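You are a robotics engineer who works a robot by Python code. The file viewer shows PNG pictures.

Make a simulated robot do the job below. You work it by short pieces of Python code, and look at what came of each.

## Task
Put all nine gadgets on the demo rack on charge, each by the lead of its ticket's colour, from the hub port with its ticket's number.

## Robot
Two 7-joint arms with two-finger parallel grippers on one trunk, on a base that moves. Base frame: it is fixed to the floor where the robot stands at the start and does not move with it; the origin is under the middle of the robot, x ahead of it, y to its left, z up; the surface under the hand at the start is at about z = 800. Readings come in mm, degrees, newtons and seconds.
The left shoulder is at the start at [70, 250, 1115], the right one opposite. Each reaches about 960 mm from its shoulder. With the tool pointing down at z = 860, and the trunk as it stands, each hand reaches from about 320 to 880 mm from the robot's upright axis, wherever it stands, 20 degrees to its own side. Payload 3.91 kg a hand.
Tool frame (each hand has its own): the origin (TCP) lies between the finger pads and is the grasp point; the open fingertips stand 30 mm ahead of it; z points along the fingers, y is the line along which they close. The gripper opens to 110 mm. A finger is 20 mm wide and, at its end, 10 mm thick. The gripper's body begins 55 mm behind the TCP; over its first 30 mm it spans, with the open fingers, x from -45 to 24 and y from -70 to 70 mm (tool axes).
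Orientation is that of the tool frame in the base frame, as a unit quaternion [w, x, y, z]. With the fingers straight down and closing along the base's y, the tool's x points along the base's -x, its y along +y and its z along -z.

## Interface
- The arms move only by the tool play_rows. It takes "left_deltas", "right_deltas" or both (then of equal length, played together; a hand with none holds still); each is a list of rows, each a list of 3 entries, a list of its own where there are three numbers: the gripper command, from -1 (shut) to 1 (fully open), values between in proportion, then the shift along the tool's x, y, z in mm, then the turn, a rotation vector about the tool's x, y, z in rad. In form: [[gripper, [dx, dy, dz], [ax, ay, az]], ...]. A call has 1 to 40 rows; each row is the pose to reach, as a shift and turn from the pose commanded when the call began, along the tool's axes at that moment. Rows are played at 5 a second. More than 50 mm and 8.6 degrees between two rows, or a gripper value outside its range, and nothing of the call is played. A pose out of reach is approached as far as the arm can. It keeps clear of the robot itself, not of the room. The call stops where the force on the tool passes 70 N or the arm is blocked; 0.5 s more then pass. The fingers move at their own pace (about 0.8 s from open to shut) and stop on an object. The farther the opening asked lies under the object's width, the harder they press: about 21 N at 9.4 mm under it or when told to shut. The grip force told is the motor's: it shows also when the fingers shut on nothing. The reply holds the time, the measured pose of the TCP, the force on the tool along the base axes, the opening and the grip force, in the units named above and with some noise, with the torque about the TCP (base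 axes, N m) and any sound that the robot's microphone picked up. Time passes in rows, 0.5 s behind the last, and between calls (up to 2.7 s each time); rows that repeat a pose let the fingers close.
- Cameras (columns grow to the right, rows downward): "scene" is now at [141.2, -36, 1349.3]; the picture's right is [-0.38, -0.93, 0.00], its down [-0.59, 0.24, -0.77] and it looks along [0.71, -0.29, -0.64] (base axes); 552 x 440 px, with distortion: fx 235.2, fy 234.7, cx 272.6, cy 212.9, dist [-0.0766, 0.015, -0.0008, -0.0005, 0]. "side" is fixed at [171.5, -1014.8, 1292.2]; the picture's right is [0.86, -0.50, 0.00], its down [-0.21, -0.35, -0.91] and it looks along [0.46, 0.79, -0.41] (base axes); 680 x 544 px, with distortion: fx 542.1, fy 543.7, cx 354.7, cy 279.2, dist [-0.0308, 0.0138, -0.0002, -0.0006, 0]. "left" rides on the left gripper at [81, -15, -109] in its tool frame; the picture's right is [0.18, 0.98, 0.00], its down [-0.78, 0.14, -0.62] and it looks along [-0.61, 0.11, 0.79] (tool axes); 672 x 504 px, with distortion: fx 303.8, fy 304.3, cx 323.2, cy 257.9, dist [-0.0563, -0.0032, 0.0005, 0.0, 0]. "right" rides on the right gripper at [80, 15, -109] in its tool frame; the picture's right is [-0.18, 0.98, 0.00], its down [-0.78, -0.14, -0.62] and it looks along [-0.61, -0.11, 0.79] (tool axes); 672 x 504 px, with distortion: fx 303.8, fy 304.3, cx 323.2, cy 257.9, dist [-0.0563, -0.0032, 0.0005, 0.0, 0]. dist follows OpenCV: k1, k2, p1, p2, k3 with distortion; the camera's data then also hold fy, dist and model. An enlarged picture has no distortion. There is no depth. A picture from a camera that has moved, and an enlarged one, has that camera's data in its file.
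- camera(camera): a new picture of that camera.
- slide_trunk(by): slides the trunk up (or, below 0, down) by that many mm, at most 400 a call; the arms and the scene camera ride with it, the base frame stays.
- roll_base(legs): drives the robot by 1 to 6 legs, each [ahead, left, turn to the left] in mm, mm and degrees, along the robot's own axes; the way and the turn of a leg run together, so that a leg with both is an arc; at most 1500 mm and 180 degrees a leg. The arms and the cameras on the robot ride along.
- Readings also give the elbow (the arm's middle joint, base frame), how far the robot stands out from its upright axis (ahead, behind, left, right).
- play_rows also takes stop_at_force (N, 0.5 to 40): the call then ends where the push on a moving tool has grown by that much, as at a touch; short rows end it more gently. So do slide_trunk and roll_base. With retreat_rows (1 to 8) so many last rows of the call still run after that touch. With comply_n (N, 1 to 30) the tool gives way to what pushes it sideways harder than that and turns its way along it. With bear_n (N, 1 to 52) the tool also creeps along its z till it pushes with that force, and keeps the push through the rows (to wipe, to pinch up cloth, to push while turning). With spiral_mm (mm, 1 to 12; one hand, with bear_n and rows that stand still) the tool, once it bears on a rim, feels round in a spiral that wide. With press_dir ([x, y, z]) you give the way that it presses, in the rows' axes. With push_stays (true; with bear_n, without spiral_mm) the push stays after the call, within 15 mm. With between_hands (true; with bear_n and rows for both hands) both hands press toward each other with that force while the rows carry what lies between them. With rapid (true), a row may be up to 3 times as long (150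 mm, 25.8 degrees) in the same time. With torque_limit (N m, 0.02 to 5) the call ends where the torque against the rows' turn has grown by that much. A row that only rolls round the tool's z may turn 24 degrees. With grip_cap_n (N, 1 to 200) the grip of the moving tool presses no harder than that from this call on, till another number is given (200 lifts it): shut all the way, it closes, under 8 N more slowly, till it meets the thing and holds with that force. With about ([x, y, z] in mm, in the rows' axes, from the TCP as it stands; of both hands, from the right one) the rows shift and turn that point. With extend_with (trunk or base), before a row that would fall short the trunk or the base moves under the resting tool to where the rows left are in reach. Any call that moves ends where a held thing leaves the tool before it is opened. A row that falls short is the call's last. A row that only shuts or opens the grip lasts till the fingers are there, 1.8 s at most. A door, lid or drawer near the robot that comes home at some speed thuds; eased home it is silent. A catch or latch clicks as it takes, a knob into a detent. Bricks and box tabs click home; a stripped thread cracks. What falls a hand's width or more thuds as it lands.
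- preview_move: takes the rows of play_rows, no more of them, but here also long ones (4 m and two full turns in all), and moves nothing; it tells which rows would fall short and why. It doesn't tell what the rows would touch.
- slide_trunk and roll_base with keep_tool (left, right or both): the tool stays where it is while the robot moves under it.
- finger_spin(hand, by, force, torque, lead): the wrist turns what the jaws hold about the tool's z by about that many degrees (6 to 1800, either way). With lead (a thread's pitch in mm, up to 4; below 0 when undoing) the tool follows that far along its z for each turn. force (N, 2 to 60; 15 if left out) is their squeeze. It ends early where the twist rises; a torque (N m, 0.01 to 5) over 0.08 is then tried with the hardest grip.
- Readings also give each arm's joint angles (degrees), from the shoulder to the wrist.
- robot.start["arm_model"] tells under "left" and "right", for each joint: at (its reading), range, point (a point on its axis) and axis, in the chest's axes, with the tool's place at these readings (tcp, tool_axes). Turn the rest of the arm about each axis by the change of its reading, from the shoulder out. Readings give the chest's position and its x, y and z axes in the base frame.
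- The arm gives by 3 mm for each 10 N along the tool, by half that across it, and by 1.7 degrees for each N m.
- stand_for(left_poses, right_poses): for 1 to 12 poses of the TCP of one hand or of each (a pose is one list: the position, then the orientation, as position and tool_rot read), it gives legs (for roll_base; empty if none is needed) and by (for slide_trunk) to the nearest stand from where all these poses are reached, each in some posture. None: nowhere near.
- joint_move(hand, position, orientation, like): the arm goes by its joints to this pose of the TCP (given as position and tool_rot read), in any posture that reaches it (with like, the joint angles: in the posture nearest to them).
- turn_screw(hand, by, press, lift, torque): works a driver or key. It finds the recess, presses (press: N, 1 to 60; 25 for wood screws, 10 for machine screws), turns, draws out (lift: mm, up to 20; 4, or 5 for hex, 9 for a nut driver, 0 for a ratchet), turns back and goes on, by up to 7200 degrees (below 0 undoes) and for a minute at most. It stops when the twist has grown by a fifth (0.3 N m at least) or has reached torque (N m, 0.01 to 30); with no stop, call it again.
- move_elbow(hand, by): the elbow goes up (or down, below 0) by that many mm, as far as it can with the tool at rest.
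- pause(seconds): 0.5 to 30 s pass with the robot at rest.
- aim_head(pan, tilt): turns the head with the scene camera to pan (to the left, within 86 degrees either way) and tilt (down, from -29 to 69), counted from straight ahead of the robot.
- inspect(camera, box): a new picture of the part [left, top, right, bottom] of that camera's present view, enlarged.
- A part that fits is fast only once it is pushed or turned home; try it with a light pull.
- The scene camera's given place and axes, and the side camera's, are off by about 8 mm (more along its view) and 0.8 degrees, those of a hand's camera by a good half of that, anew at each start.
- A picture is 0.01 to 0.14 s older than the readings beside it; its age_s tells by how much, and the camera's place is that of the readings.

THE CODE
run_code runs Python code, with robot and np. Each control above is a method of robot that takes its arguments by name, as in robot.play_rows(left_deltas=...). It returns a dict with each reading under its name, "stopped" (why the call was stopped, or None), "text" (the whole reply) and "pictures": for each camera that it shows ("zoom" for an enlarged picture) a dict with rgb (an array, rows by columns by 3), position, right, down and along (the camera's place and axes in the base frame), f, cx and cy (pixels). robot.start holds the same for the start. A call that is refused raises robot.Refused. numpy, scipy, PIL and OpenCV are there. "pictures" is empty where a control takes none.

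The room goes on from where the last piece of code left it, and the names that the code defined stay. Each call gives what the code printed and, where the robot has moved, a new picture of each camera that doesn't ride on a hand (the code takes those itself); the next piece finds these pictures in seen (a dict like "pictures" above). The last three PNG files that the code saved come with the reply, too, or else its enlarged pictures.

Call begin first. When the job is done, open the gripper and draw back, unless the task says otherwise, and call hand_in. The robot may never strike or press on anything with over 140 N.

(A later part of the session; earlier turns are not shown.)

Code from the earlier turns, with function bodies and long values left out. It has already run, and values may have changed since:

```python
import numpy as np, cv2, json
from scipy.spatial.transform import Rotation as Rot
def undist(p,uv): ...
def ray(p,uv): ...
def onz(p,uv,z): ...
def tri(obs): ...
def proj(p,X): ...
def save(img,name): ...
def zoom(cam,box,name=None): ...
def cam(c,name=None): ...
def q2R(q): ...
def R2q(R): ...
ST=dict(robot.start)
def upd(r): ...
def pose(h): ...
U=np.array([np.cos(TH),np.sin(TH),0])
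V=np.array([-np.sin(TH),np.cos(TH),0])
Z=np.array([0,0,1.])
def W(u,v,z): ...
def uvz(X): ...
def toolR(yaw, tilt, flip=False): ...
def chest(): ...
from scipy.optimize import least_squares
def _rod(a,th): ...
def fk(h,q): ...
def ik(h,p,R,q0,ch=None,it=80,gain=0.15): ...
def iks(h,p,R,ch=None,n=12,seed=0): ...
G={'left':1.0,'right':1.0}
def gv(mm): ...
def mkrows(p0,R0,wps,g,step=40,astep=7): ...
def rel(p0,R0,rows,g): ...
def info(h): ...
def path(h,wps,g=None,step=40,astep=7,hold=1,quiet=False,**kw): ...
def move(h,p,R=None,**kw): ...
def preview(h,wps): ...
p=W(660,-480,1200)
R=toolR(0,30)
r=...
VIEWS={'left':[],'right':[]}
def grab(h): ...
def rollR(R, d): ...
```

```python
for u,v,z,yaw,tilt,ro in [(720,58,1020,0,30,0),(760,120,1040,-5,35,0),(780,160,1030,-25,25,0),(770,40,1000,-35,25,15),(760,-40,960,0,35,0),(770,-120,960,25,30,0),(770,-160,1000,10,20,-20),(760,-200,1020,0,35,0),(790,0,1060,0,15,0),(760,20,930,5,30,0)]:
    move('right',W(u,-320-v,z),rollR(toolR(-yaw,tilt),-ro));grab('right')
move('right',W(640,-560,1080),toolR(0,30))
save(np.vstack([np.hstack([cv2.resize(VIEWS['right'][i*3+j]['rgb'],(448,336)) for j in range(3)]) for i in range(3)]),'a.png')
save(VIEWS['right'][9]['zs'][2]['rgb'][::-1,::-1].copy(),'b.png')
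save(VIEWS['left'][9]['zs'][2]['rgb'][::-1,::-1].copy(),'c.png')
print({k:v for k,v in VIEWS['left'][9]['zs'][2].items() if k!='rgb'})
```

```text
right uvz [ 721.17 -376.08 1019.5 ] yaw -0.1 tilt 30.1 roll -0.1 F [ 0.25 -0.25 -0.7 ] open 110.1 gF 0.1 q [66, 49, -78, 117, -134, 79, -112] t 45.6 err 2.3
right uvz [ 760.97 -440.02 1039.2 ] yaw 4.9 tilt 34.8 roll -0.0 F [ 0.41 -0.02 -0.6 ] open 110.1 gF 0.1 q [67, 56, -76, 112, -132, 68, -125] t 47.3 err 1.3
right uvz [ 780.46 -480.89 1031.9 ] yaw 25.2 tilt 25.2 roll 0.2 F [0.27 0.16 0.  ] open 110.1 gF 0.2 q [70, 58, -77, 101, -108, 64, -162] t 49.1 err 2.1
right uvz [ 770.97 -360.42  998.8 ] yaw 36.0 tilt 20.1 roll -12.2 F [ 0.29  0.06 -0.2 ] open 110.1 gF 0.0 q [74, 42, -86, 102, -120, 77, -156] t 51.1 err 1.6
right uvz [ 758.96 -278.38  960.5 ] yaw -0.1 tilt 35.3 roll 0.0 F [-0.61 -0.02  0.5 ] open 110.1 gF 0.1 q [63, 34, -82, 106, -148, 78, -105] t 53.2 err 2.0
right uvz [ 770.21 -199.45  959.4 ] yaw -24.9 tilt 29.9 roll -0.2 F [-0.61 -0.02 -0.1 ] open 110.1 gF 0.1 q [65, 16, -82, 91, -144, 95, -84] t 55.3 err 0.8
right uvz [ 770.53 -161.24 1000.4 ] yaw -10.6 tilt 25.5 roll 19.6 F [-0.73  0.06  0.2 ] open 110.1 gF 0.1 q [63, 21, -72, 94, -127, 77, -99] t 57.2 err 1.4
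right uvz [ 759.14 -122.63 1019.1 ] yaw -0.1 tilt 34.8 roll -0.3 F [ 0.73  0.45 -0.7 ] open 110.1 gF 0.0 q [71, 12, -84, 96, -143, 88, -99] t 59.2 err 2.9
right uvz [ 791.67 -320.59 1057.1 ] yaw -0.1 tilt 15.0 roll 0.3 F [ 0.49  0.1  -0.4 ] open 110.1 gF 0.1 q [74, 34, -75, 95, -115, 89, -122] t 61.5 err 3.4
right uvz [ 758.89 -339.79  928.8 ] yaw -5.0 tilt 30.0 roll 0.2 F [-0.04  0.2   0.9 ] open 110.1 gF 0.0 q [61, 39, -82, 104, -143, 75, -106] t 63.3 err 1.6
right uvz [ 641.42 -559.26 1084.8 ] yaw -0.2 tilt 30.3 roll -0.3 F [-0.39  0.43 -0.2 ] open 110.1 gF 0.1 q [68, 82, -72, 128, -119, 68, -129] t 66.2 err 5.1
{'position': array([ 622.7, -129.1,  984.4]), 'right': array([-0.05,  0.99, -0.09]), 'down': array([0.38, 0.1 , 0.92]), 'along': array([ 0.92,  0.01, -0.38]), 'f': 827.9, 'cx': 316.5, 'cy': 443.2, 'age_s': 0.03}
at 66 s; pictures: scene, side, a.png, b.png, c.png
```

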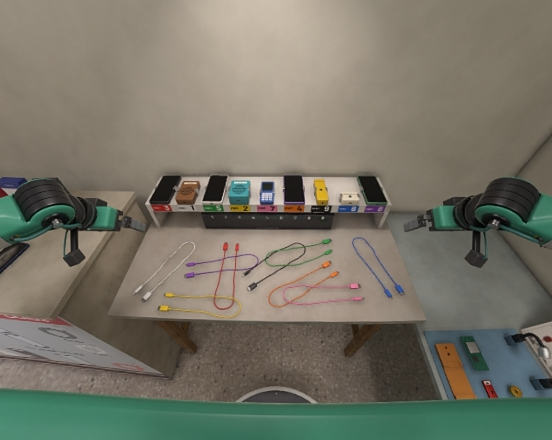

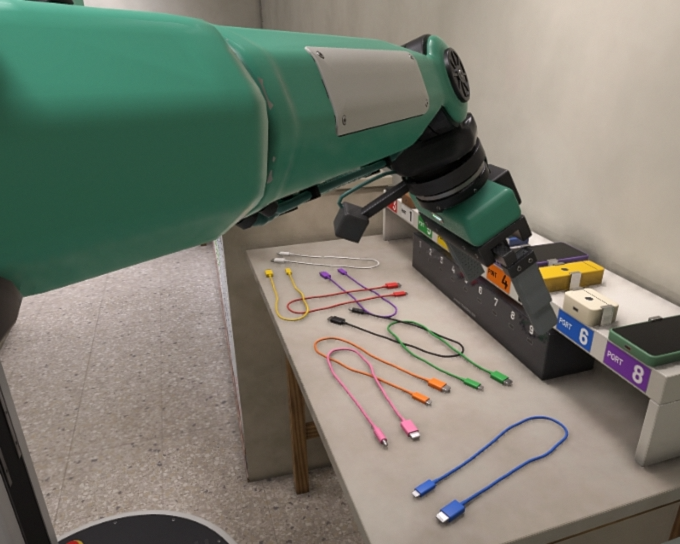

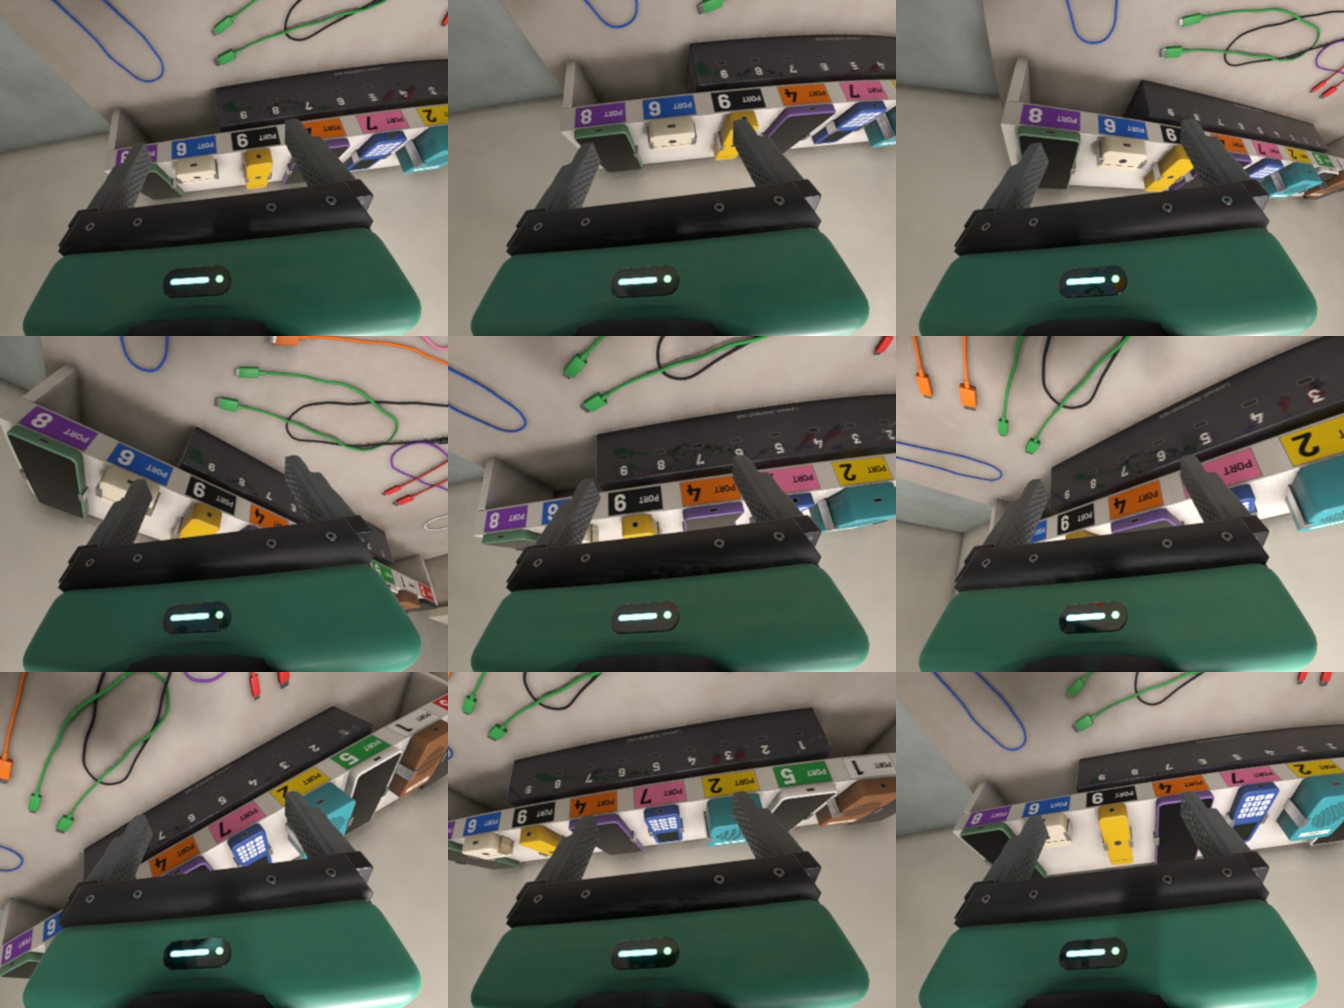

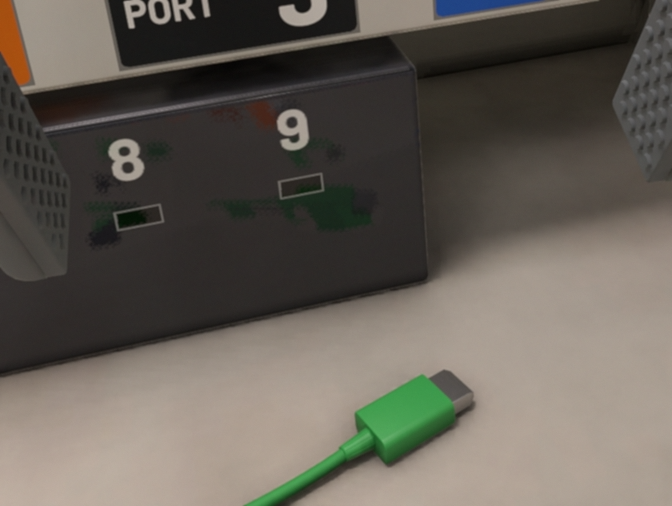

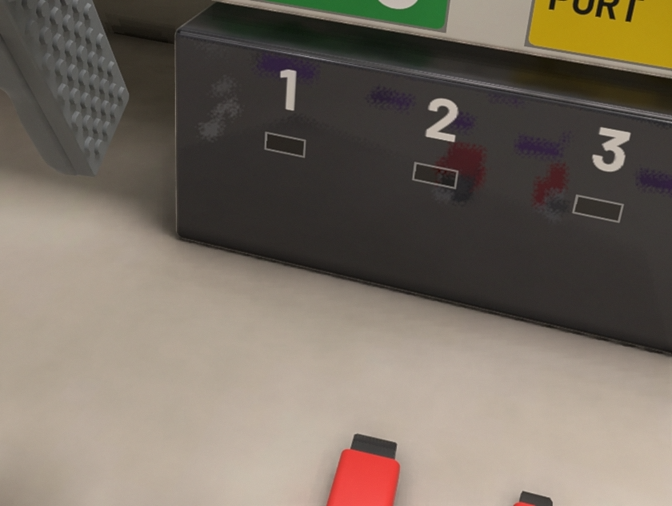

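```python
def projf(p,X):
    X=np.asarray(X,float)-np.array(p['position'])
    a=X@np.array(p['along']);x=X@np.array(p['right'])/a;y=X@np.array(p['down'])/a
    if 'dist' in p:
        k1,k2,p1,p2,k3=p['dist'];r2=x*x+y*y;s=1+k1*r2+k2*r2*r2+k3*r2**3
        x,y=x*s+2*p1*x*y+p2*(r2+2*x*x),y*s+p1*(r2+2*y*y)+2*p2*x*y
        a=np.where(r2>3,-1,a)
    o=np.stack([x*p['f']+p['cx'],y*p.get('fy',p['f'])+p['cy']],-1)
    o[a<=0]=-1000
    return o
def rect(p,c,ex,ey,w,h,res,img=None,interp=cv2.INTER_CUBIC):
    nx,ny=int(round(w/res)),int(round(h/res))
    xs=(np.arange(nx)-(nx-1)/2)*res;ys=(np.arange(ny)-(ny-1)/2)*res
    X=np.array(c)+xs[None,:,None]*ex+ys[:,None,None]*ey
    m=projf(p,X).astype(np.float32)
    return cv2.remap(p['rgb'] if img is None else img,m[...,0],m[...,1],interp)
ims=[rect(v,W(867,-160,900),-V,-Z,900,170,0.7) for v in [VIEWS['left'][i] for i in(0,3,4,7)]+[VIEWS['right'][i] for i in(0,3,4,7)]]
save(np.vstack(ims[:4]),'a.png');save(np.vstack(ims[4:]),'b.png')
```

```text
at 66 s; pictures: a.png, b.png
```

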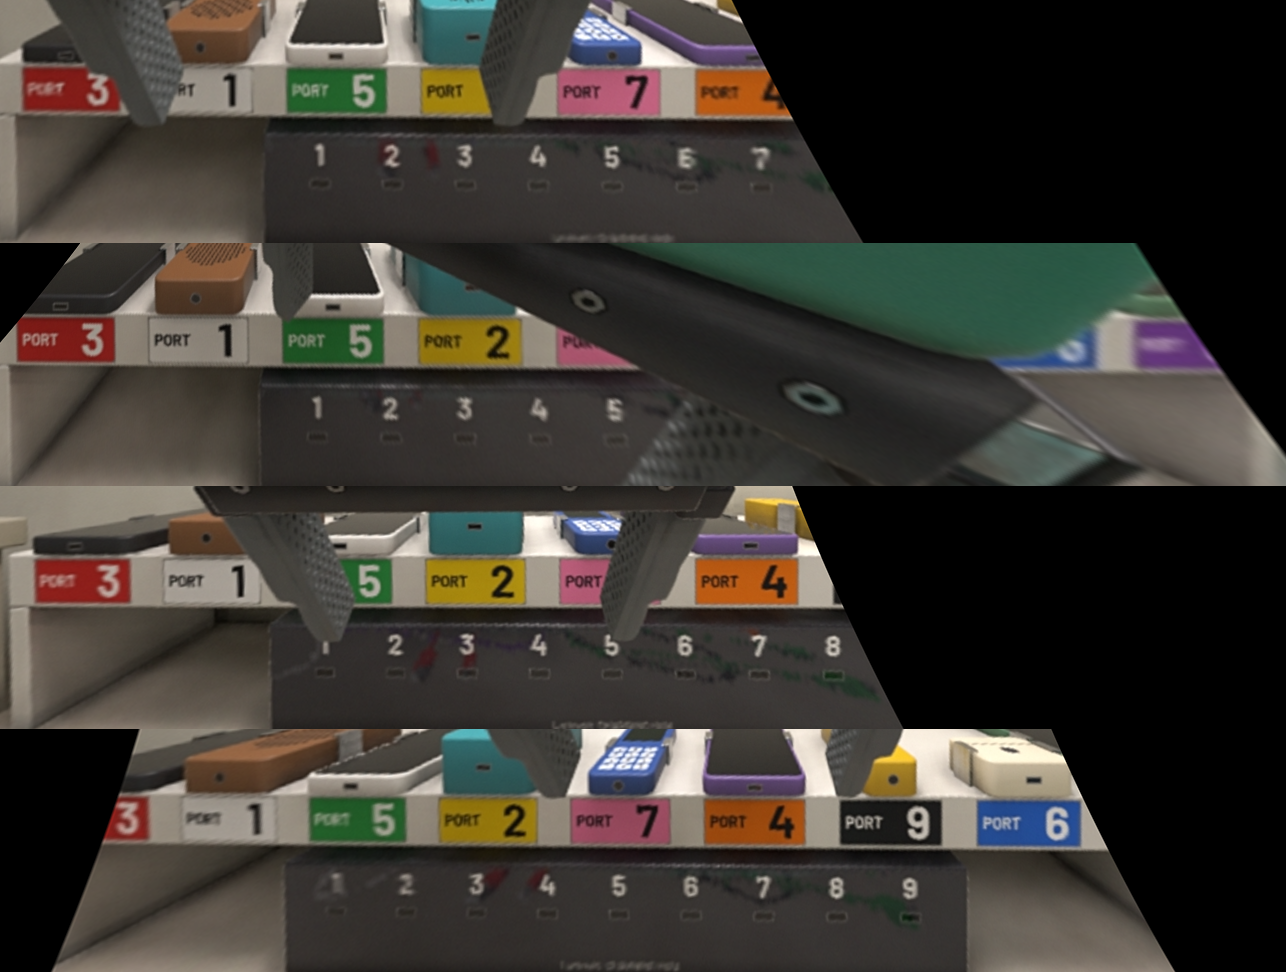

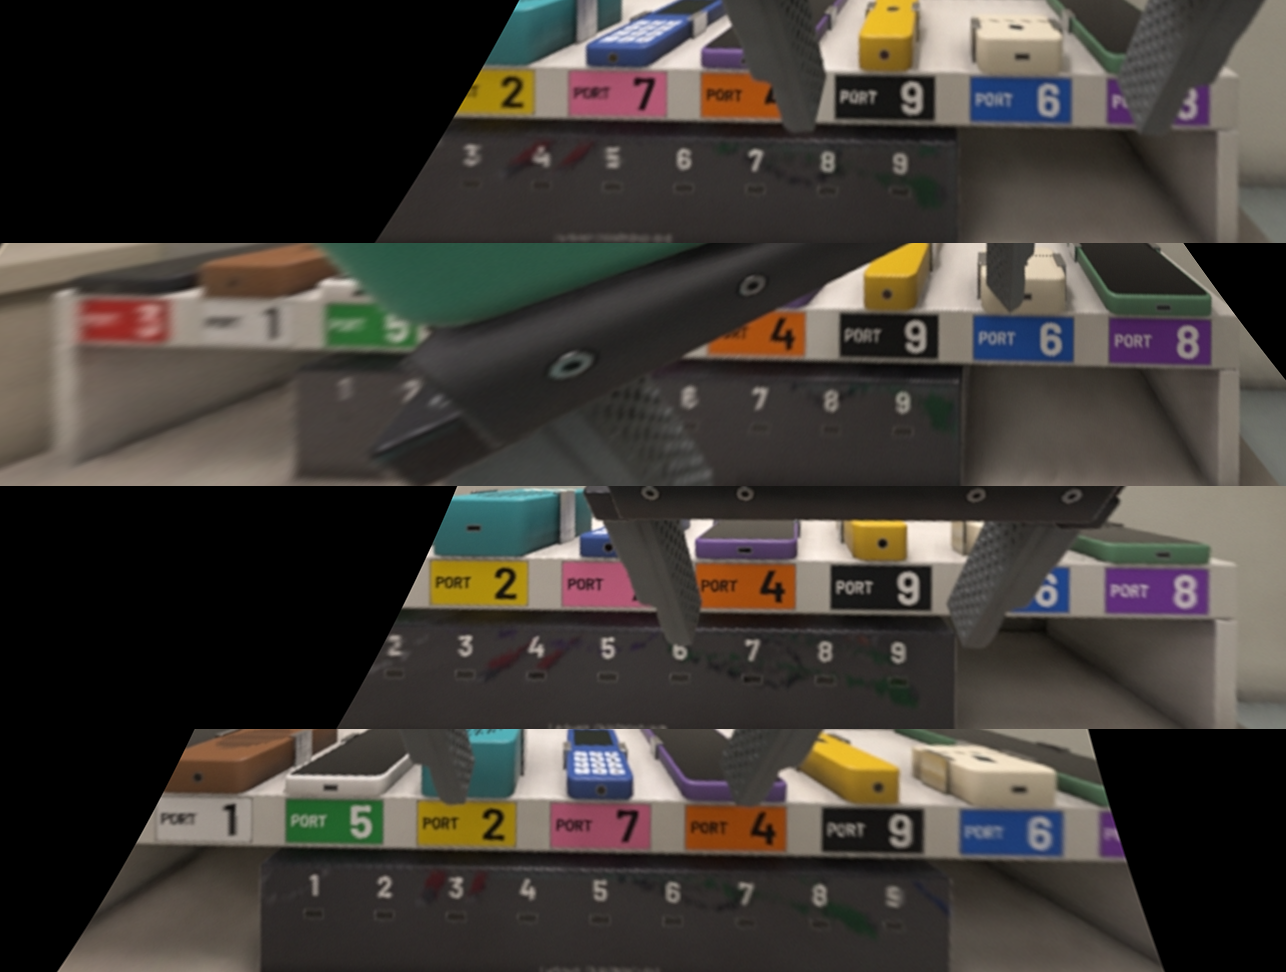

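```python
CAL={'left':np.zeros(6),'right':np.zeros(6)}
def corr(p,h,c=None):
    c=CAL[h] if c is None else c
    q=dict(p);A=np.array([p['right'],p['down'],p['along']]).T
    A2=A@Rot.from_rotvec(c[3:]/100).as_matrix()
    q['position']=np.array(p['position'])+A@c[:3];q['right'],q['down'],q['along']=A2.T
    return q
ALL=VIEWS['left']+VIEWS['right']
def gray(im): return cv2.cvtColor(im,cv2.COLOR_RGB2GRAY).astype(np.float32)
FE={}
for k in range(9): FE['h%d'%(k+1)]=W(867,66-51*k,875)
for k,x in enumerate([97,230,363,497,637,775,910,1048,1187]): FE['t%d'%(k+1)]=W(867,-160-(x-642.5)*.7,920)
REF={'h1':9,'h2':9,'h3':4,'h4':4,'h5':4,'h6':7,'h7':14,'h8':14,'h9':19,'t1':2,'t2':1,'t3':1,'t4':4,'t5':7,'t6':7,'t7':14,'t8':11,'t9':12}
def subpix(m,i,j):
    def f(a,b,c): 
        d=a-2*b+c;return 0 if d==0 else 0.5*(a-c)/d
    if 0<i<m.shape[0]-1 and 0<j<m.shape[1]-1: return i+f(*m[i-1:i+2,j]),j+f(*m[i,j-1:j+2])
    return None
def match(n,X,T,views,S,res,thr,usez):
    obs=[]
    for vi,v in views:
        for p in ([v]+v['zs'] if usez else [v]):
            pc=corr(p,v['h']);w=T.shape[1]*res+2*S;hh=T.shape[0]*res+2*S
            uv=projf(pc,np.array([X+a*V*w/2+b*Z*hh/2 for a in(-1,1) for b in(-1,1)]))
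            if uv.min()<2 or uv[:,0].max()>669 or uv[:,1].max()>501: continue
            I=gray(rect(pc,X,-V,-Z,w,hh,res));m=cv2.matchTemplate(I,T,cv2.TM_CCOEFF_NORMED)
            i,j=np.unravel_index(m.argmax(),m.shape);s=subpix(m,i,j)
            if m.max()>thr and s:
                Y=X-V*(s[1]-(m.shape[1]-1)/2)*res-Z*(s[0]-(m.shape[0]-1)/2)*res
                obs.append((n,vi,p,projf(pc,Y[None])[0],float(m.max())))
    return obs
def ba(OBS,FE,fixcal=False):
    names=[n for n in FE if sum(o[0]==n for o in OBS)>=2];idx={n:i for i,n in enumerate(names)}
    OBS=[o for o in OBS if o[0] in idx]
    pos=np.array([o[2]['position'] for o in OBS]);A=np.array([np.array([o[2]['right'],o[2]['down'],o[2]['along']]).T for o in OBS])
    xy=np.array([undist(o[2],o[3])[0] for o in OBS]);ii=np.array([idx[o[0]] for o in OBS]);hr=np.array([ALL[o[1]]['h']=='right' for o in OBS]).astype(int)
    wt=np.array([1.0 if 'dist' not in o[2] else 0.5 for o in OBS])
    def res(x):
        C=x[:12].reshape(2,6) if not fixcal else np.array([CAL['left'],CAL['right']]);P=x[12:].reshape(-1,3)
        Rr=Rot.from_rotvec(C[:,3:]/100).as_matrix()[hr]
        d=np.einsum('nji,nj->ni',A,P[ii]-pos)-C[hr,:3];d=np.einsum('nji,nj->ni',Rr,d)
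        return ((d[:,:2]-xy*d[:,2:])*wt[:,None]).ravel()
    x0=np.r_[CAL['left'],CAL['right'],np.array([FE[n] for n in names]).ravel()]
    s=least_squares(res,x0,loss='soft_l1',f_scale=0.2)
    r=res(s.x).reshape(-1,2)
    return s.x[:12].reshape(2,6),{n:s.x[12:].reshape(-1,3)[i] for n,i in idx.items()},r,OBS,s
for rnd,(S,thr,usez) in enumerate([(20,0.85,False),(4,0.85,True),(3,0.88,True)]):
    OBS=[]
    for n,X in FE.items():
        v=ALL[REF[n]];w,hh=(20,22) if n[0]=='h' else (26,27)
        T=gray(rect(corr(v,v['h']),X,-V,-Z,w,hh,0.25))
        OBS+=match(n,X,T,list(enumerate(ALL)),S,0.25,thr,usez)
    C,P,r,OBS,sol=ba(OBS,FE);CAL['left'],CAL['right']=C;FE.update(P)
    print(len(OBS),C,np.median(np.linalg.norm(r,axis=1)),np.percentile(np.linalg.norm(r,axis=1),90))
for n in FE: print(n,uvz(FE[n]),sum(o[0]==n for o in OBS))
print(np.sqrt(np.diag(np.linalg.inv(sol.jac.T@sol.jac))[:12])*0.15)
```

```text
183 [[ 6.55  4.66  0.04  1.33  0.87  0.05]
 [ 1.29  4.25 -3.29  0.39 -0.02 -1.26]] 0.34285714018588215 0.8076865453137209
405 [[ 5.74  4.33  0.02  1.38  0.95 -0.04]
 [ 0.41  3.78 -3.64  0.34  0.08 -1.16]] 0.6057260516909153 1.2630347059800366
372 [[ 5.38  3.75 -0.63  1.32  0.96 -0.05]
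 [-0.68  4.3  -4.17  0.53  0.14 -1.17]] 0.5696296608481098 1.1051305222105852
h1 [872.81  79.54 873.35] 19
h2 [872.55  25.73 872.07] 25
h3 [872.13 -27.63 868.92] 32
h4 [871.92 -80.18 867.81] 33
h5 [ 871.59 -133.6   868.29] 10
h6 [ 870.94 -179.74  870.1 ] 34
h7 [ 869.83 -241.76  876.1 ] 25
h8 [ 869.11 -293.07  877.51] 20
h9 [ 869.04 -341.97  877.22] 25
t1 [878.26 233.16 908.76] 10
t2 [877.43 134.35 913.23] 15
t3 [876.56  37.12 914.59] 22
t4 [876.44 -49.46 913.53] 19
t5 [ 875.44 -144.72  913.34] 23
t6 [ 873.93 -245.86  915.03] 21
t7 [ 873.04 -350.98  921.85] 20
t8 [ 871.24 -446.49  919.6 ] 12
t9 [ 869.4  -542.46  924.32] 7
[0.18 0.25 0.15 0.07 0.04 0.03 0.19 0.23 0.14 0.07 0.04 0.03]
at 66 s; pictures: none, as the robot has not moved
```

```python
for vi in range(20):
    a=[(r[i]*(2 if 'dist' in o[2] else 1)) for i,o in enumerate(OBS) if o[1]==vi and 'dist' in o[2]];b=[r[i] for i,o in enumerate(OBS) if o[1]==vi and 'dist' not in o[2]]
    print(vi,len(a),np.mean(a,0) if a else '',np.std(a,0) if a else '',len(b),np.mean(b,0) if b else '',np.std(b,0) if b else '')
# direct comparison base vs zoom
d=[]
for o in OBS:
    if 'dist' in o[2]:
        for o2 in OBS:
            if o2[0]==o[0] and o2[1]==o[1] and 'dist' not in o2[2]:
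                d.append(np.r_[o[1]//10,o[3],(undist(o2[2],o2[3])[0]-undist(o[2],o[3])[0])*304])
d=np.array(d);print(d[::6])
print([ (z['position'].tolist(),z['along'].tolist()) for z in [ALL[0]]+ALL[0]['zs']])
```

```text
0 9 [ 1.21 -0.07] [0.44 0.09] 10 [ 0.33 -0.7 ] [0.26 0.08]
1 10 [-0.38  0.66] [0.35 0.15] 11 [-1.    0.21] [0.35 0.19]
2 9 [ 0.48 -0.  ] [0.41 0.43] 10 [ 0.09 -0.77] [0.18 0.22]
3 8 [0.5  0.27] [0.27 0.27] 8 [-0.09 -0.14] [0.07 0.12]
4 11 [ 0.29 -0.39] [0.55 0.45] 10 [-0.18 -1.03] [0.17 0.29]
5 9 [0.99 0.87] [0.18 0.41] 5 [0.55 0.38] [0.07 0.23]
6 12 [0.47 0.68] [0.23 0.35] 8 [0.04 0.07] [0.06 0.08]
7 14 [0.39 0.71] [0.2  0.24] 15 [-0.21  0.01] [0.09 0.16]
8 11 [-0.4   0.46] [0.31 0.17] 13 [-0.83 -0.04] [0.24 0.1 ]
9 8 [1.49 0.33] [0.36 0.6 ] 3 [0.72 0.09] [0.11 0.23]
10 9 [-0.38  0.37] [0.29 0.19] 9 [-0.99 -0.21] [0.22 0.11]
11 10 [-0.39  0.18] [0.43 0.27] 10 [-0.7  -0.27] [0.25 0.16]
12 7 [0.86 0.99] [0.21 0.26] 11 [0.45 0.24] [0.36 0.13]
13 0   0  
14 10 [-0.51  0.4 ] [0.61 0.25] 9 [-0.58 -0.15] [0.41 0.16]
15 10 [0.6  0.77] [0.25 0.37] 7 [0.13 0.32] [0.12 0.21]
16 10 [1.29 0.72] [0.3  0.26] 11 [0.88 0.05] [0.09 0.08]
17 16 [-0.21  0.23] [0.48 0.18] 17 [-0.74 -0.4 ] [0.34 0.19]
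18 12 [1.97 0.36] [0.35 0.23] 12 [ 1.42 -0.21] [0.28 0.17]
19 5 [-0.47  0.1 ] [0.86 0.19] 3 [-0.36 -0.35] [0.62 0.06]
[[  0.   323.84 186.07   0.56   0.56]
 [  0.   378.83 177.6    0.46   0.46]
 [  0.   275.74 176.79   0.64   0.54]
 [  0.   378.14 209.09   0.55   0.64]
 [  1.   478.46 118.51   0.65   0.49]
 [  0.   277.97 220.36   0.65   0.61]
 [  0.   285.35 150.52   0.6    0.49]
 [  0.   177.7  157.29   0.62   0.6 ]
 [  0.   297.93 202.58   0.53   0.73]
 [  1.   554.92 158.91   0.61   0.57]
 [  0.   200.94 175.83   0.59   0.63]
 [  0.   333.56 141.77   0.56   0.62]
 [  1.   291.57 216.19   0.48   0.7 ]
 [  0.   254.15 171.01   0.61   0.69]
 [  1.   372.85 190.86   0.64   0.68]
 [  0.   206.4  143.68   0.56   0.66]
 [  1.   315.32 200.26   0.6    0.7 ]
 [  1.   365.16 177.18   0.54   0.73]
 [  1.   262.94 208.12   0.52   0.71]
 [  1.   345.3  239.48   0.56   0.65]
 [  0.   332.38 168.75   0.57   0.55]
 [  0.   230.24 156.54   0.57   0.65]
 [  0.   345.45 192.71   0.62   0.72]
 [  0.   255.74 177.1    0.61   0.64]
 [  0.   365.   189.37   0.5    0.68]
 [  1.   516.74 157.1    0.58   0.62]
 [  1.   340.43 252.28   0.56   0.66]
 [  1.   362.24 215.99   0.59   0.68]
 [  1.   300.   194.02   0.56   0.72]
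 [  1.   206.61 207.17   0.58   0.53]]
[([591.6, -74.2, 1075.3], [0.9236, -0.07, -0.377]), ([591.6, -74.2, 1075.3], [0.9236, -0.07, -0.377]), ([591.6, -74.2, 1075.3], [0.9236, -0.07, -0.377]), ([591.6, -74.2, 1075.3], [0.9236, -0.07, -0.377])]
at 66 s; pictures: none, as the robot has not moved
```

```python
def ba2(OBS,FE,sv_t=0.5,sv_r=0.1,sf=1.0):
    names=[n for n in FE if sum(o[0]==n for o in OBS)>=2];idx={n:i for i,n in enumerate(names)}
    OBS=[o for o in OBS if o[0] in idx];NV=len(ALL)
    pos=np.array([o[2]['position'] for o in OBS]);A=np.array([np.array([o[2]['right'],o[2]['down'],o[2]['along']]).T for o in OBS])
    xy=np.array([undist(o[2],o[3]+(np.array([.58,.62]) if 'dist' in o[2] else 0))[0] for o in OBS]);ii=np.array([idx[o[0]] for o in OBS]);hr=np.array([ALL[o[1]]['h']=='right' for o in OBS]).astype(int)
    vi=np.array([o[1] for o in OBS]);wt=np.array([1/0.1 if 'dist' not in o[2] else 1/0.25 for o in OBS])
    def un(x): return x[:12].reshape(2,6),x[12:14],x[14:14+6*NV].reshape(NV,6),x[14+6*NV:].reshape(-1,3)
    def res(x):
        C,F,E,P=un(x);CC=C[hr]+E[vi]
        Rr=Rot.from_rotvec(CC[:,3:]/100).as_matrix()
        d=np.einsum('nji,nj->ni',A,P[ii]-pos)-CC[:,:3];d=np.einsum('nji,nj->ni',Rr,d)
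        return np.r_[((d[:,:2]-xy*(1+F[hr,None]/100)*d[:,2:])*wt[:,None]).ravel(),E[:,:3].ravel()/sv_t,E[:,3:].ravel()/sv_r,F/sf,C[:,:3].ravel()/5]
    x0=np.r_[CAL['left'],CAL['right'],0,0,np.zeros(6*NV),np.array([FE[n] for n in names]).ravel()]
    s=least_squares(res,x0,loss='soft_l1',f_scale=2)
    C,F,E,P=un(s.x);r=res(s.x)[:2*len(OBS)].reshape(-1,2)/wt[:,None]
    return C,F,E,{n:P[i] for n,i in idx.items()},r,s
for a,b,f in[(0.01,0.002,0.01),(0.01,0.002,1),(0.6,0.002,1),(0.01,0.2,1),(0.5,0.2,1)]:
    C,F,E,P,r,s=ba2(OBS,FE,a,b,f);print(a,b,f,'cost',round(s.cost),'med',np.median(np.linalg.norm(r,axis=1)).round(3),C.ravel(),F,E.std(0))
print(E);print(np.sqrt(np.diag(np.linalg.inv(s.jac.T@s.jac))[:14]))
for n in P: print(n,uvz(P[n]))
```

```text
0.01 0.002 0.01 cost 2518 med 0.361 [ 5.31  4.29 -0.46  1.45  0.92  0.06 -0.83  4.29 -3.66  0.55  0.18 -1.18] [0.   0.01] [0.49 0.12 0.   0.   0.   0.  ]
0.01 0.002 1 cost 2474 med 0.362 [ 5.28  4.14  0.72  1.41  0.92  0.08 -0.92  3.74 -1.11  0.36  0.2  -1.19] [0.49 1.03] [0.49 0.12 0.   0.   0.   0.  ]
0.6 0.002 1 cost 108 med 0.068 [ 5.12  2.33  0.07  0.87  0.97  0.18 -0.59  3.22 -2.98  0.42  0.26 -1.07] [ 0.22 -0.03] [0.73 0.41 0.51 0.   0.   0.  ]
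0.01 0.2 1 cost 239 med 0.099 [ 4.62  3.4  -1.97  0.92  0.91  0.39 -1.72  4.34 -4.87  0.62  0.13 -0.84] [ 0.24 -0.01] [0.   0.   0.   0.18 0.24 0.1 ]
0.5 0.2 1 cost 64 med 0.047 [ 5.32  2.21 -0.78  0.77  0.91  0.31 -0.82  3.28 -3.4   0.53  0.23 -0.89] [0.08 0.05] [0.48 0.22 0.42 0.1  0.11 0.07]
[[-0.02 -0.32  0.57  0.12  0.09 -0.1 ]
 [-0.62  0.17 -0.21 -0.19 -0.27 -0.04]
 [ 0.26 -0.28  0.12  0.06 -0.09 -0.01]
 [ 0.12 -0.07 -0.17 -0.03 -0.03 -0.04]
 [-0.22 -0.19 -0.65  0.11  0.03  0.07]
 [ 0.3   0.35  0.3  -0.1   0.18 -0.05]
 [ 0.6   0.28  0.66  0.11 -0.08  0.1 ]
 [-0.23 -0.3  -0.19 -0.01  0.07  0.02]
 [-0.67  0.06 -0.35  0.03 -0.09 -0.08]
 [ 0.47  0.32 -0.02 -0.11  0.17  0.14]
 [-0.91  0.1  -0.63  0.1  -0.06  0.  ]
 [-0.26 -0.09 -0.04  0.17 -0.1  -0.11]
 [ 0.23  0.11 -0.34 -0.01  0.09  0.09]
 [-0.    0.   -0.    0.    0.    0.  ]
 [-0.34 -0.19  0.64 -0.03 -0.06  0.04]
 [-0.02  0.38 -0.33 -0.12  0.05 -0.02]
 [ 0.74  0.18 -0.5  -0.18  0.02 -0.07]
 [-0.69 -0.1   0.23 -0.08 -0.1  -0.04]
 [ 0.81 -0.1   0.26  0.05  0.22  0.06]
 [ 0.41 -0.25  0.77  0.08 -0.04  0.05]]
[0.76 0.8  1.11 0.17 0.15 0.14 0.78 0.87 1.14 0.19 0.15 0.14 0.23 0.26]
h1 [872.91  79.6  873.62]
h2 [872.4   25.94 872.44]
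h3 [871.91 -27.55 869.21]
h4 [871.41 -80.2  868.37]
h5 [ 870.85 -133.34  868.91]
h6 [ 870.31 -179.35  870.38]
h7 [ 869.81 -241.39  875.51]
h8 [ 869.26 -292.9   876.5 ]
h9 [ 868.67 -341.42  876.39]
t1 [878.18 232.36 910.27]
t2 [877.3  134.3  914.02]
t3 [876.36  37.13 914.85]
t4 [875.43 -49.98 914.39]
t5 [ 874.48 -144.71  913.86]
t6 [ 873.52 -245.63  914.6 ]
t7 [ 872.45 -350.58  921.1 ]
t8 [ 871.44 -446.08  918.03]
t9 [ 870.4  -541.8   921.91]
at 66 s; pictures: none, as the robot has not moved
```

```python
CAL['left'],CAL['right']=C;FE.update(P)
for i,v in enumerate(ALL): v['E']=E[i]
TH=np.radians(-11.88)
U=np.array([np.cos(TH),np.sin(TH),0]);V=np.array([-np.sin(TH),np.cos(TH),0])
for n in FE: print(n,uvz(FE[n]))
def fixbase(p):
    q=dict(p)
    if 'dist' in q: q['cx']=p['cx']-.58;q['cy']=p['cy']-.62
    return q
def cp(v,p): return corr(fixbase(p),v['h'],CAL[v['h']]+v.get('E',0))
def best_rect(v,c,ex,ey,w,h,res):
    out=rect(cp(v,v),c,ex,ey,w,h,res)
    for z in v['zs']:
        m=rect(cp(v,z),c,ex,ey,w,h,res,img=np.pad(np.ones((500,666),np.uint8),3),interp=cv2.INTER_NEAREST)>0
        out[m]=rect(cp(v,z),c,ex,ey,w,h,res)[m]
    return out
UH=np.mean([uvz(FE['h%d'%k])[0] for k in range(1,10)]);print(UH)
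ims=[best_rect(ALL[i],W(UH,-125,855),-V,-Z,500,60,0.4) for i in(9,4,5,7,17,14,19)]
save(np.vstack(ims),'a.png')
ims=[best_rect(ALL[i],W(UH+10,65,950),-V,-Z,480,60,0.4) for i in(0,1,2,3,4,7,8)]
save(np.vstack(ims),'b.png')
ims=[best_rect(ALL[i],W(UH+10,-315,950),-V,-Z,480,60,0.4) for i in(10,11,12,14,17,18,7)]
save(np.vstack(ims),'c.png')
```

```text
h1 [872.06  88.43 873.62]
h2 [872.09  34.77 872.44]
h3 [872.15 -18.72 869.21]
h4 [872.17 -71.37 868.37]
h5 [ 872.16 -124.52  868.91]
h6 [ 872.08 -170.53  870.38]
h7 [ 872.2  -232.57  875.51]
h8 [ 872.18 -284.09  876.5 ]
h9 [ 872.08 -332.6   876.39]
t1 [875.78 241.24 910.27]
t2 [875.9  143.17 914.02]
t3 [875.94  45.99 914.85]
t4 [875.89 -41.11 914.39]
t5 [ 875.9  -135.85  913.86]
t6 [ 875.96 -236.77  914.6 ]
t7 [ 875.96 -341.73  921.1 ]
t8 [ 875.91 -437.24  918.03]
t9 [ 875.84 -532.96  921.91]
872.130692314379
at 66 s; pictures: a.png, b.png, c.png
```

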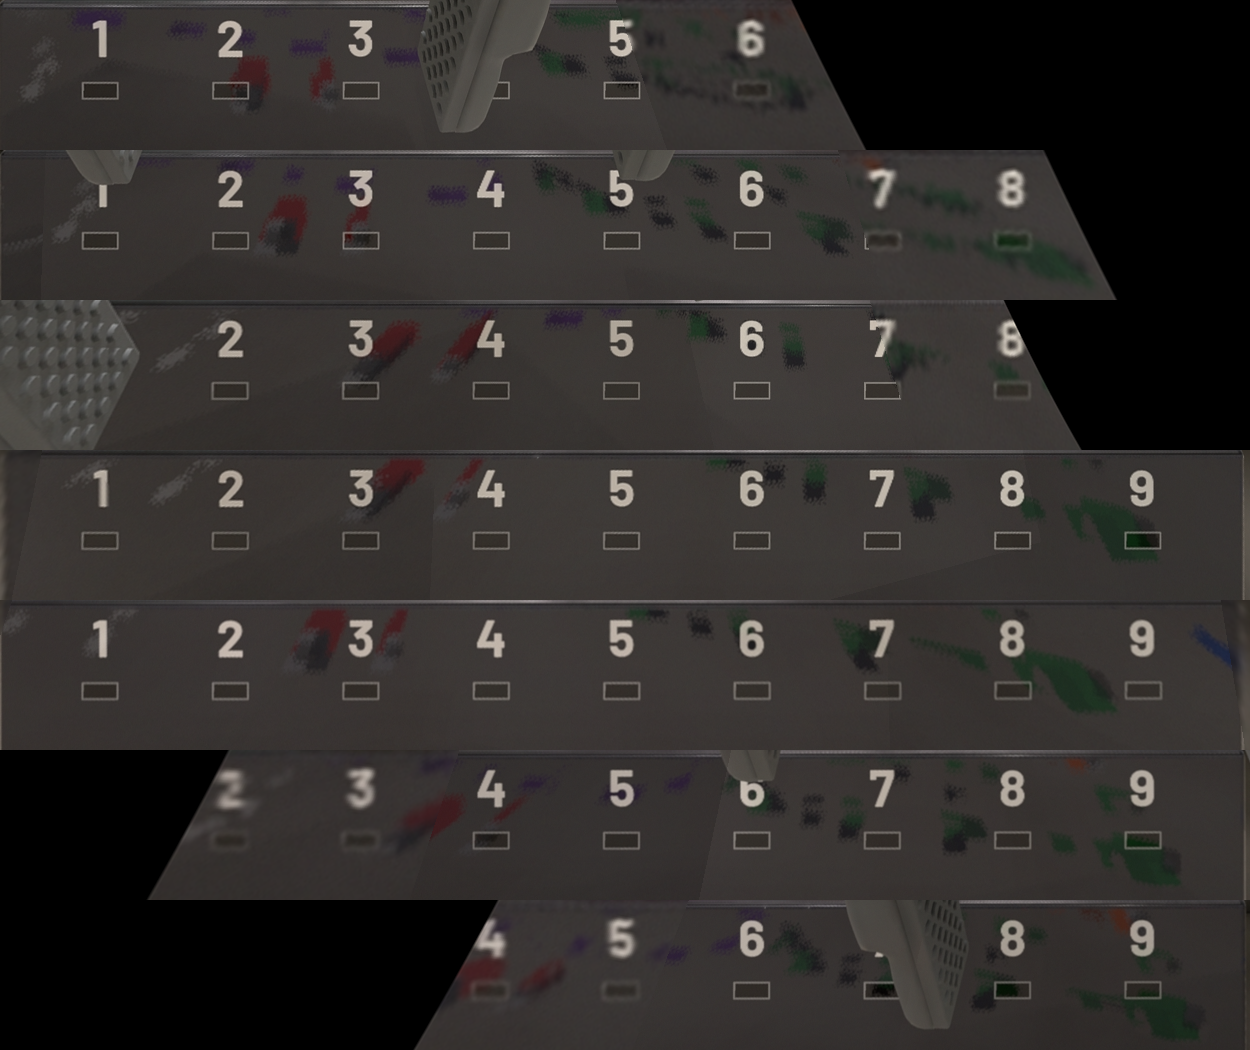

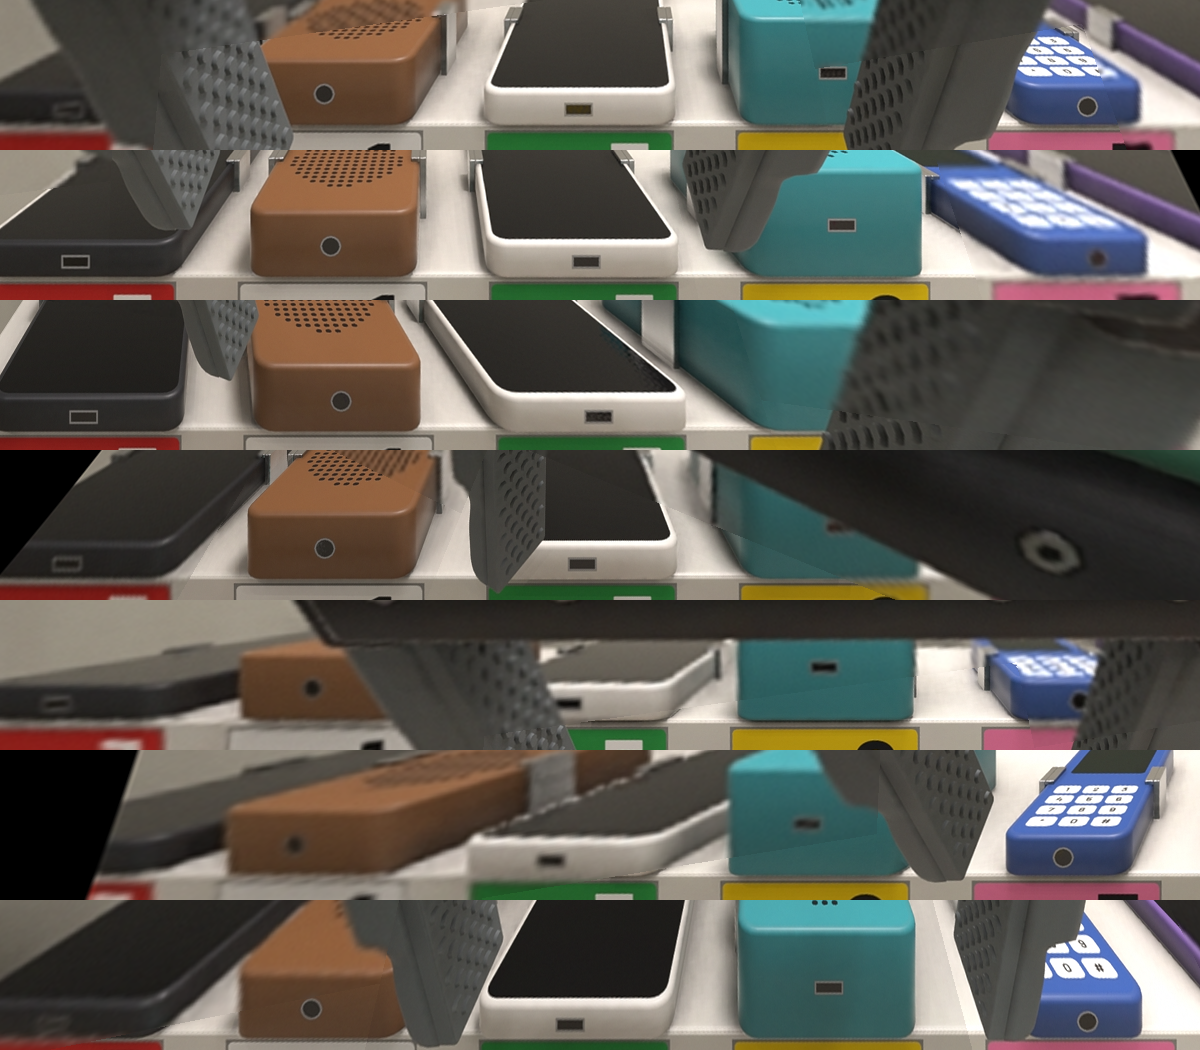

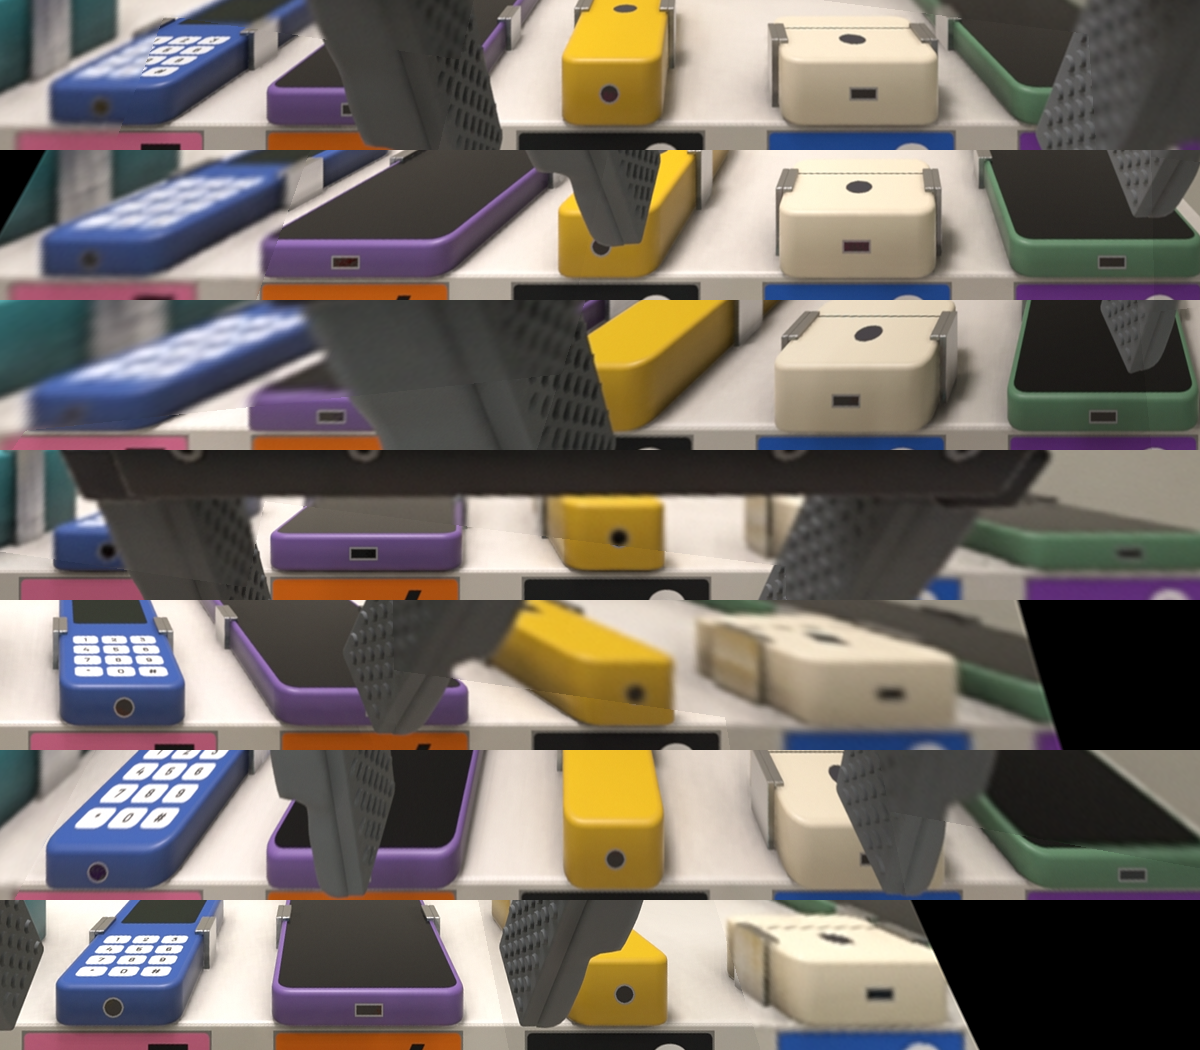

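```python
HUB={k:W(UH,84.8-52.13*(k-1),848.7) for k in range(1,10)}
def tri_rays(rs):
    A=np.zeros((3,3));b=np.zeros(3)
    for o,d in rs:
        M=np.eye(3)-np.outer(d,d);A+=M;b+=M@o
    X=np.linalg.solve(A,b)
    return X,[round(float(np.linalg.norm(np.cross(X-o,d))),2) for o,d in rs]
def pk(side,x,y):
    row=int(y//150);vi=((0,1,2,3,4,7,8) if side=='b' else (10,11,12,14,17,18,7))[row]
    X=W(UH+10,(65 if side=='b' else -315)-(x-599.5)*.4,950-(y-150*row-74.5)*.4);o=cp(ALL[vi],ALL[vi])['position'];d=X-o
    return o,d/np.linalg.norm(d)
picks={1:[('b',75,261),('b',83,416),('b',66,563),('b',55,703)],2:[('b',324,93),('b',330,246),('b',341,401),('b',324,548),('b',311,1008),('b',312,688)],
3:[('b',578,109),('b',586,261),('b',598,416),('b',582,563),('b',569,1024),('b',551,860)],4:[('b',832,72),('b',842,225),('b',823,666),('b',807,823),('b',828,987)],
5:[('b',1087,106),('b',1062,857),('b',1087,1021),('c',123,707),('c',97,872),('c',108,551)],6:[('c',345,262),('c',331,416),('c',363,553),('c',369,1009)],
7:[('c',609,93),('c',619,538),('c',615,859),('c',624,994),('c',635,693)],8:[('c',863,93),('c',856,246),('c',845,400),('c',879,993),('c',890,693)],9:[('c',1112,262),('c',1102,416),('c',1132,874),('c',1128,552)]}
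GAD={}
for k,pp in picks.items():
    X,e=tri_rays([pk(*a) for a in pp]);GAD[k]=X;print(k,uvz(X),e)
move('right',W(680,-330,1000),toolR(0,25),g=gv(30))
move('left',W(660,-130,1010),toolR(-75,35),g=gv(110))
pl=cam('left','a.png');pr=cam('right','b.png')
```

```text
1 [871.64 269.01 941.47] [0.13, 0.05, 0.13, 0.14]
2 [871.94 170.99 947.13] [0.19, 0.14, 0.17, 0.07, 0.13, 0.15]
3 [872.07  72.87 941.16] [0.09, 0.09, 0.03, 0.2, 0.29, 0.16]
4 [872.06 -25.27 955.27] [0.18, 0.25, 0.17, 0.23, 0.16]
5 [ 872.23 -123.56  942.09] [0.14, 0.21, 0.03, 0.17, 0.1, 0.31]
6 [ 872.13 -221.99  941.27] [0.15, 0.01, 0.09, 0.14]
7 [ 872.1  -320.1   947.25] [0.12, 0.21, 0.16, 0.19, 0.26]
8 [ 872.11 -418.03  947.43] [0.1, 0.18, 0.11, 0.2, 0.1]
9 [ 871.9  -515.97  941.51] [0.37, 0.15, 0.08, 0.35]
right uvz [ 678.38 -329.61  999.1 ] yaw 0.1 tilt 25.0 roll 0.1 F [0.13 0.33 0.3 ] open 30.7 gF 0.0 q [64, 45, -79, 121, -133, 85, -106] t 68.2 err 1.9
left uvz [ 659.95 -130.23 1007.  ] yaw -74.8 tilt 34.8 roll -0.1 F [-0.19 -0.55  0.3 ] open 110.0 gF 0.0 q [106, 29, -130, 113, -94, 21, -172] t 71.3 err 3.0
at 71 s; pictures: scene, side, a.png, b.png
```

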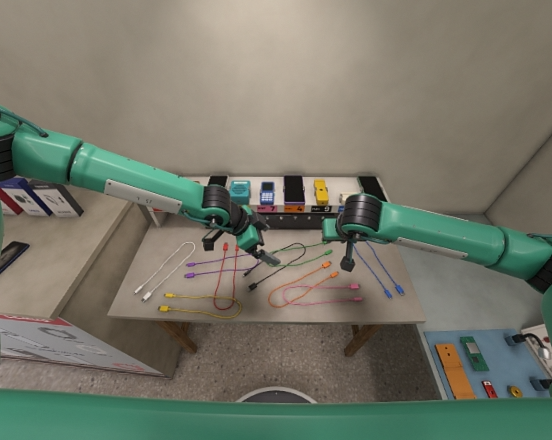

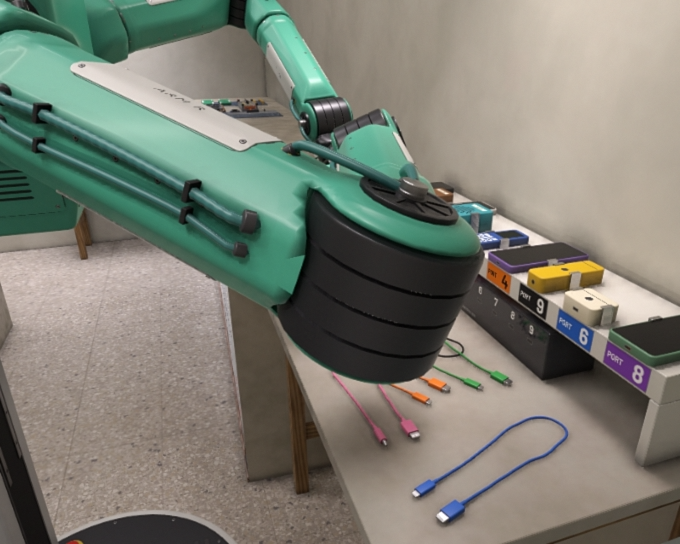

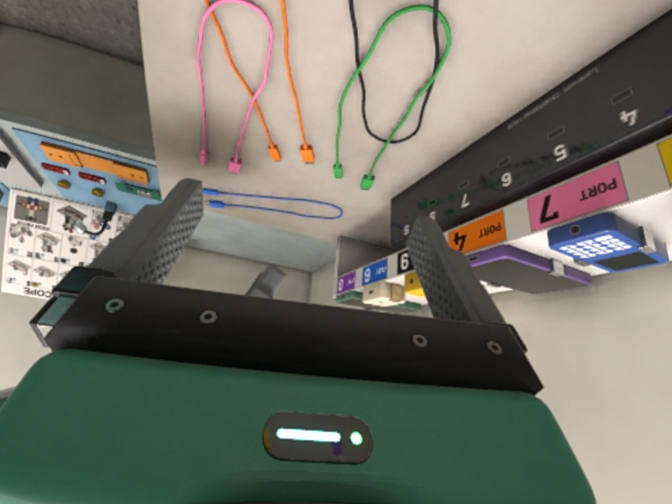

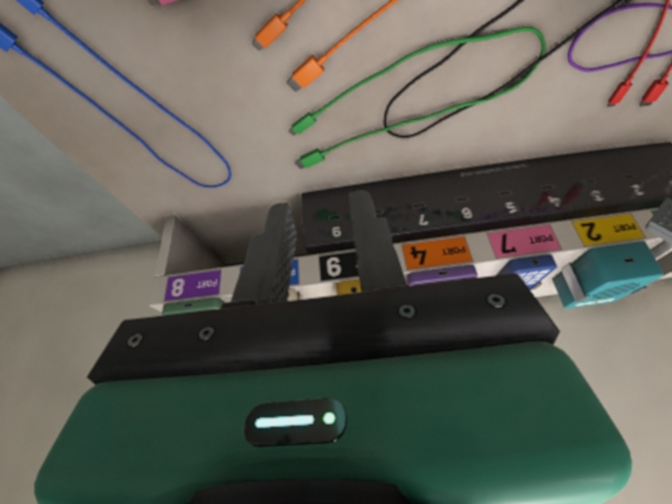

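```python
def shot(h,box=None):
    p=zoom(h,box) if box is not None else cam(h)
    q=corr(fixbase(p),h);q['h']=h;q['tp'],q['tR']=pose(h);return q
def zoomat(h,X,half,base=None):
    b=base or shot(h);uv=projf(b,np.array(X)[None])[0];d=np.linalg.norm(np.array(X)-b['position'])
    cs=(np.array(X)-b['position'])@b['along']/d
    s=max(half/d*304/cs,42);w=s*4/3
    x=np.clip(uv[0],w,671-w);y=np.clip(uv[1],s,503-s)
    return shot(h,[x-w,y-s,x+w,y+s])
def grid(im,res,step=10,col=(0,255,255),lab=True,x0=0,y0=0,sx=1,sy=1):
    im=im.copy();h,w=im.shape[:2];ov=im.copy()
    for k in range(-100,100):
        x=(w-1)/2+sx*((k+round(x0/step))*step-x0)/res;y=(h-1)/2+sy*((k+round(y0/step))*step-y0)/res
        if 0<=x<w:
            cv2.line(ov,(int(round(x)),0),(int(round(x)),h),col,1)
            if lab: cv2.putText(im,str((k+round(x0/step))*step),(int(x)+2,11),0,0.38,(255,255,0),1);cv2.putText(ov,str((k+round(x0/step))*step),(int(x)+2,11),0,0.38,(255,255,0),1)
        if 0<=y<h:
            cv2.line(ov,(0,int(round(y))),(w,int(round(y))),col,1)
            if lab: cv2.putText(im,str((k+round(y0/step))*step),(2,int(y)-2),0,0.38,(255,255,0),1);cv2.putText(ov,str((k+round(y0/step))*step),(2,int(y)-2),0,0.38,(255,255,0),1)
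    return cv2.addWeighted(im,0.7,ov,0.3,0)
move('right',W(680,-300,920),toolR(0,25),g=gv(30))
tp,tR=pose('right');z=zoomat('left',tp+tR[:,2]*10,45)
a=grid(rect(z,tp+tR@np.array([0,-15,10]),-tR[:,0],tR[:,2],60,80,0.12),0.12,x0=0,y0=10,sx=-1)
b=grid(rect(z,tp+tR@np.array([0,25,10]),-tR[:,0],tR[:,2],60,80,0.12),0.12,x0=0,y0=10,sx=-1)
save(np.hstack([a,b]),'a.png')
z=zoomat('right',tp+tR[:,2]*20,30)
save(grid(rect(z,tp+tR@np.array([10,0,15]),-tR[:,1],tR[:,2],80,50,0.1),0.1,step=5,x0=0,y0=15,sx=-1),'b.png')
```

```text
right uvz [ 679.43 -301.08  917.2 ] yaw 0.2 tilt 24.9 roll -0.2 F [-0.23 -0.36  0.3 ] open 30.7 gF 0.0 q [59, 40, -84, 114, -142, 81, -103] t 73.3 err 3.1
at 73 s; pictures: scene, side, a.png, b.png
```

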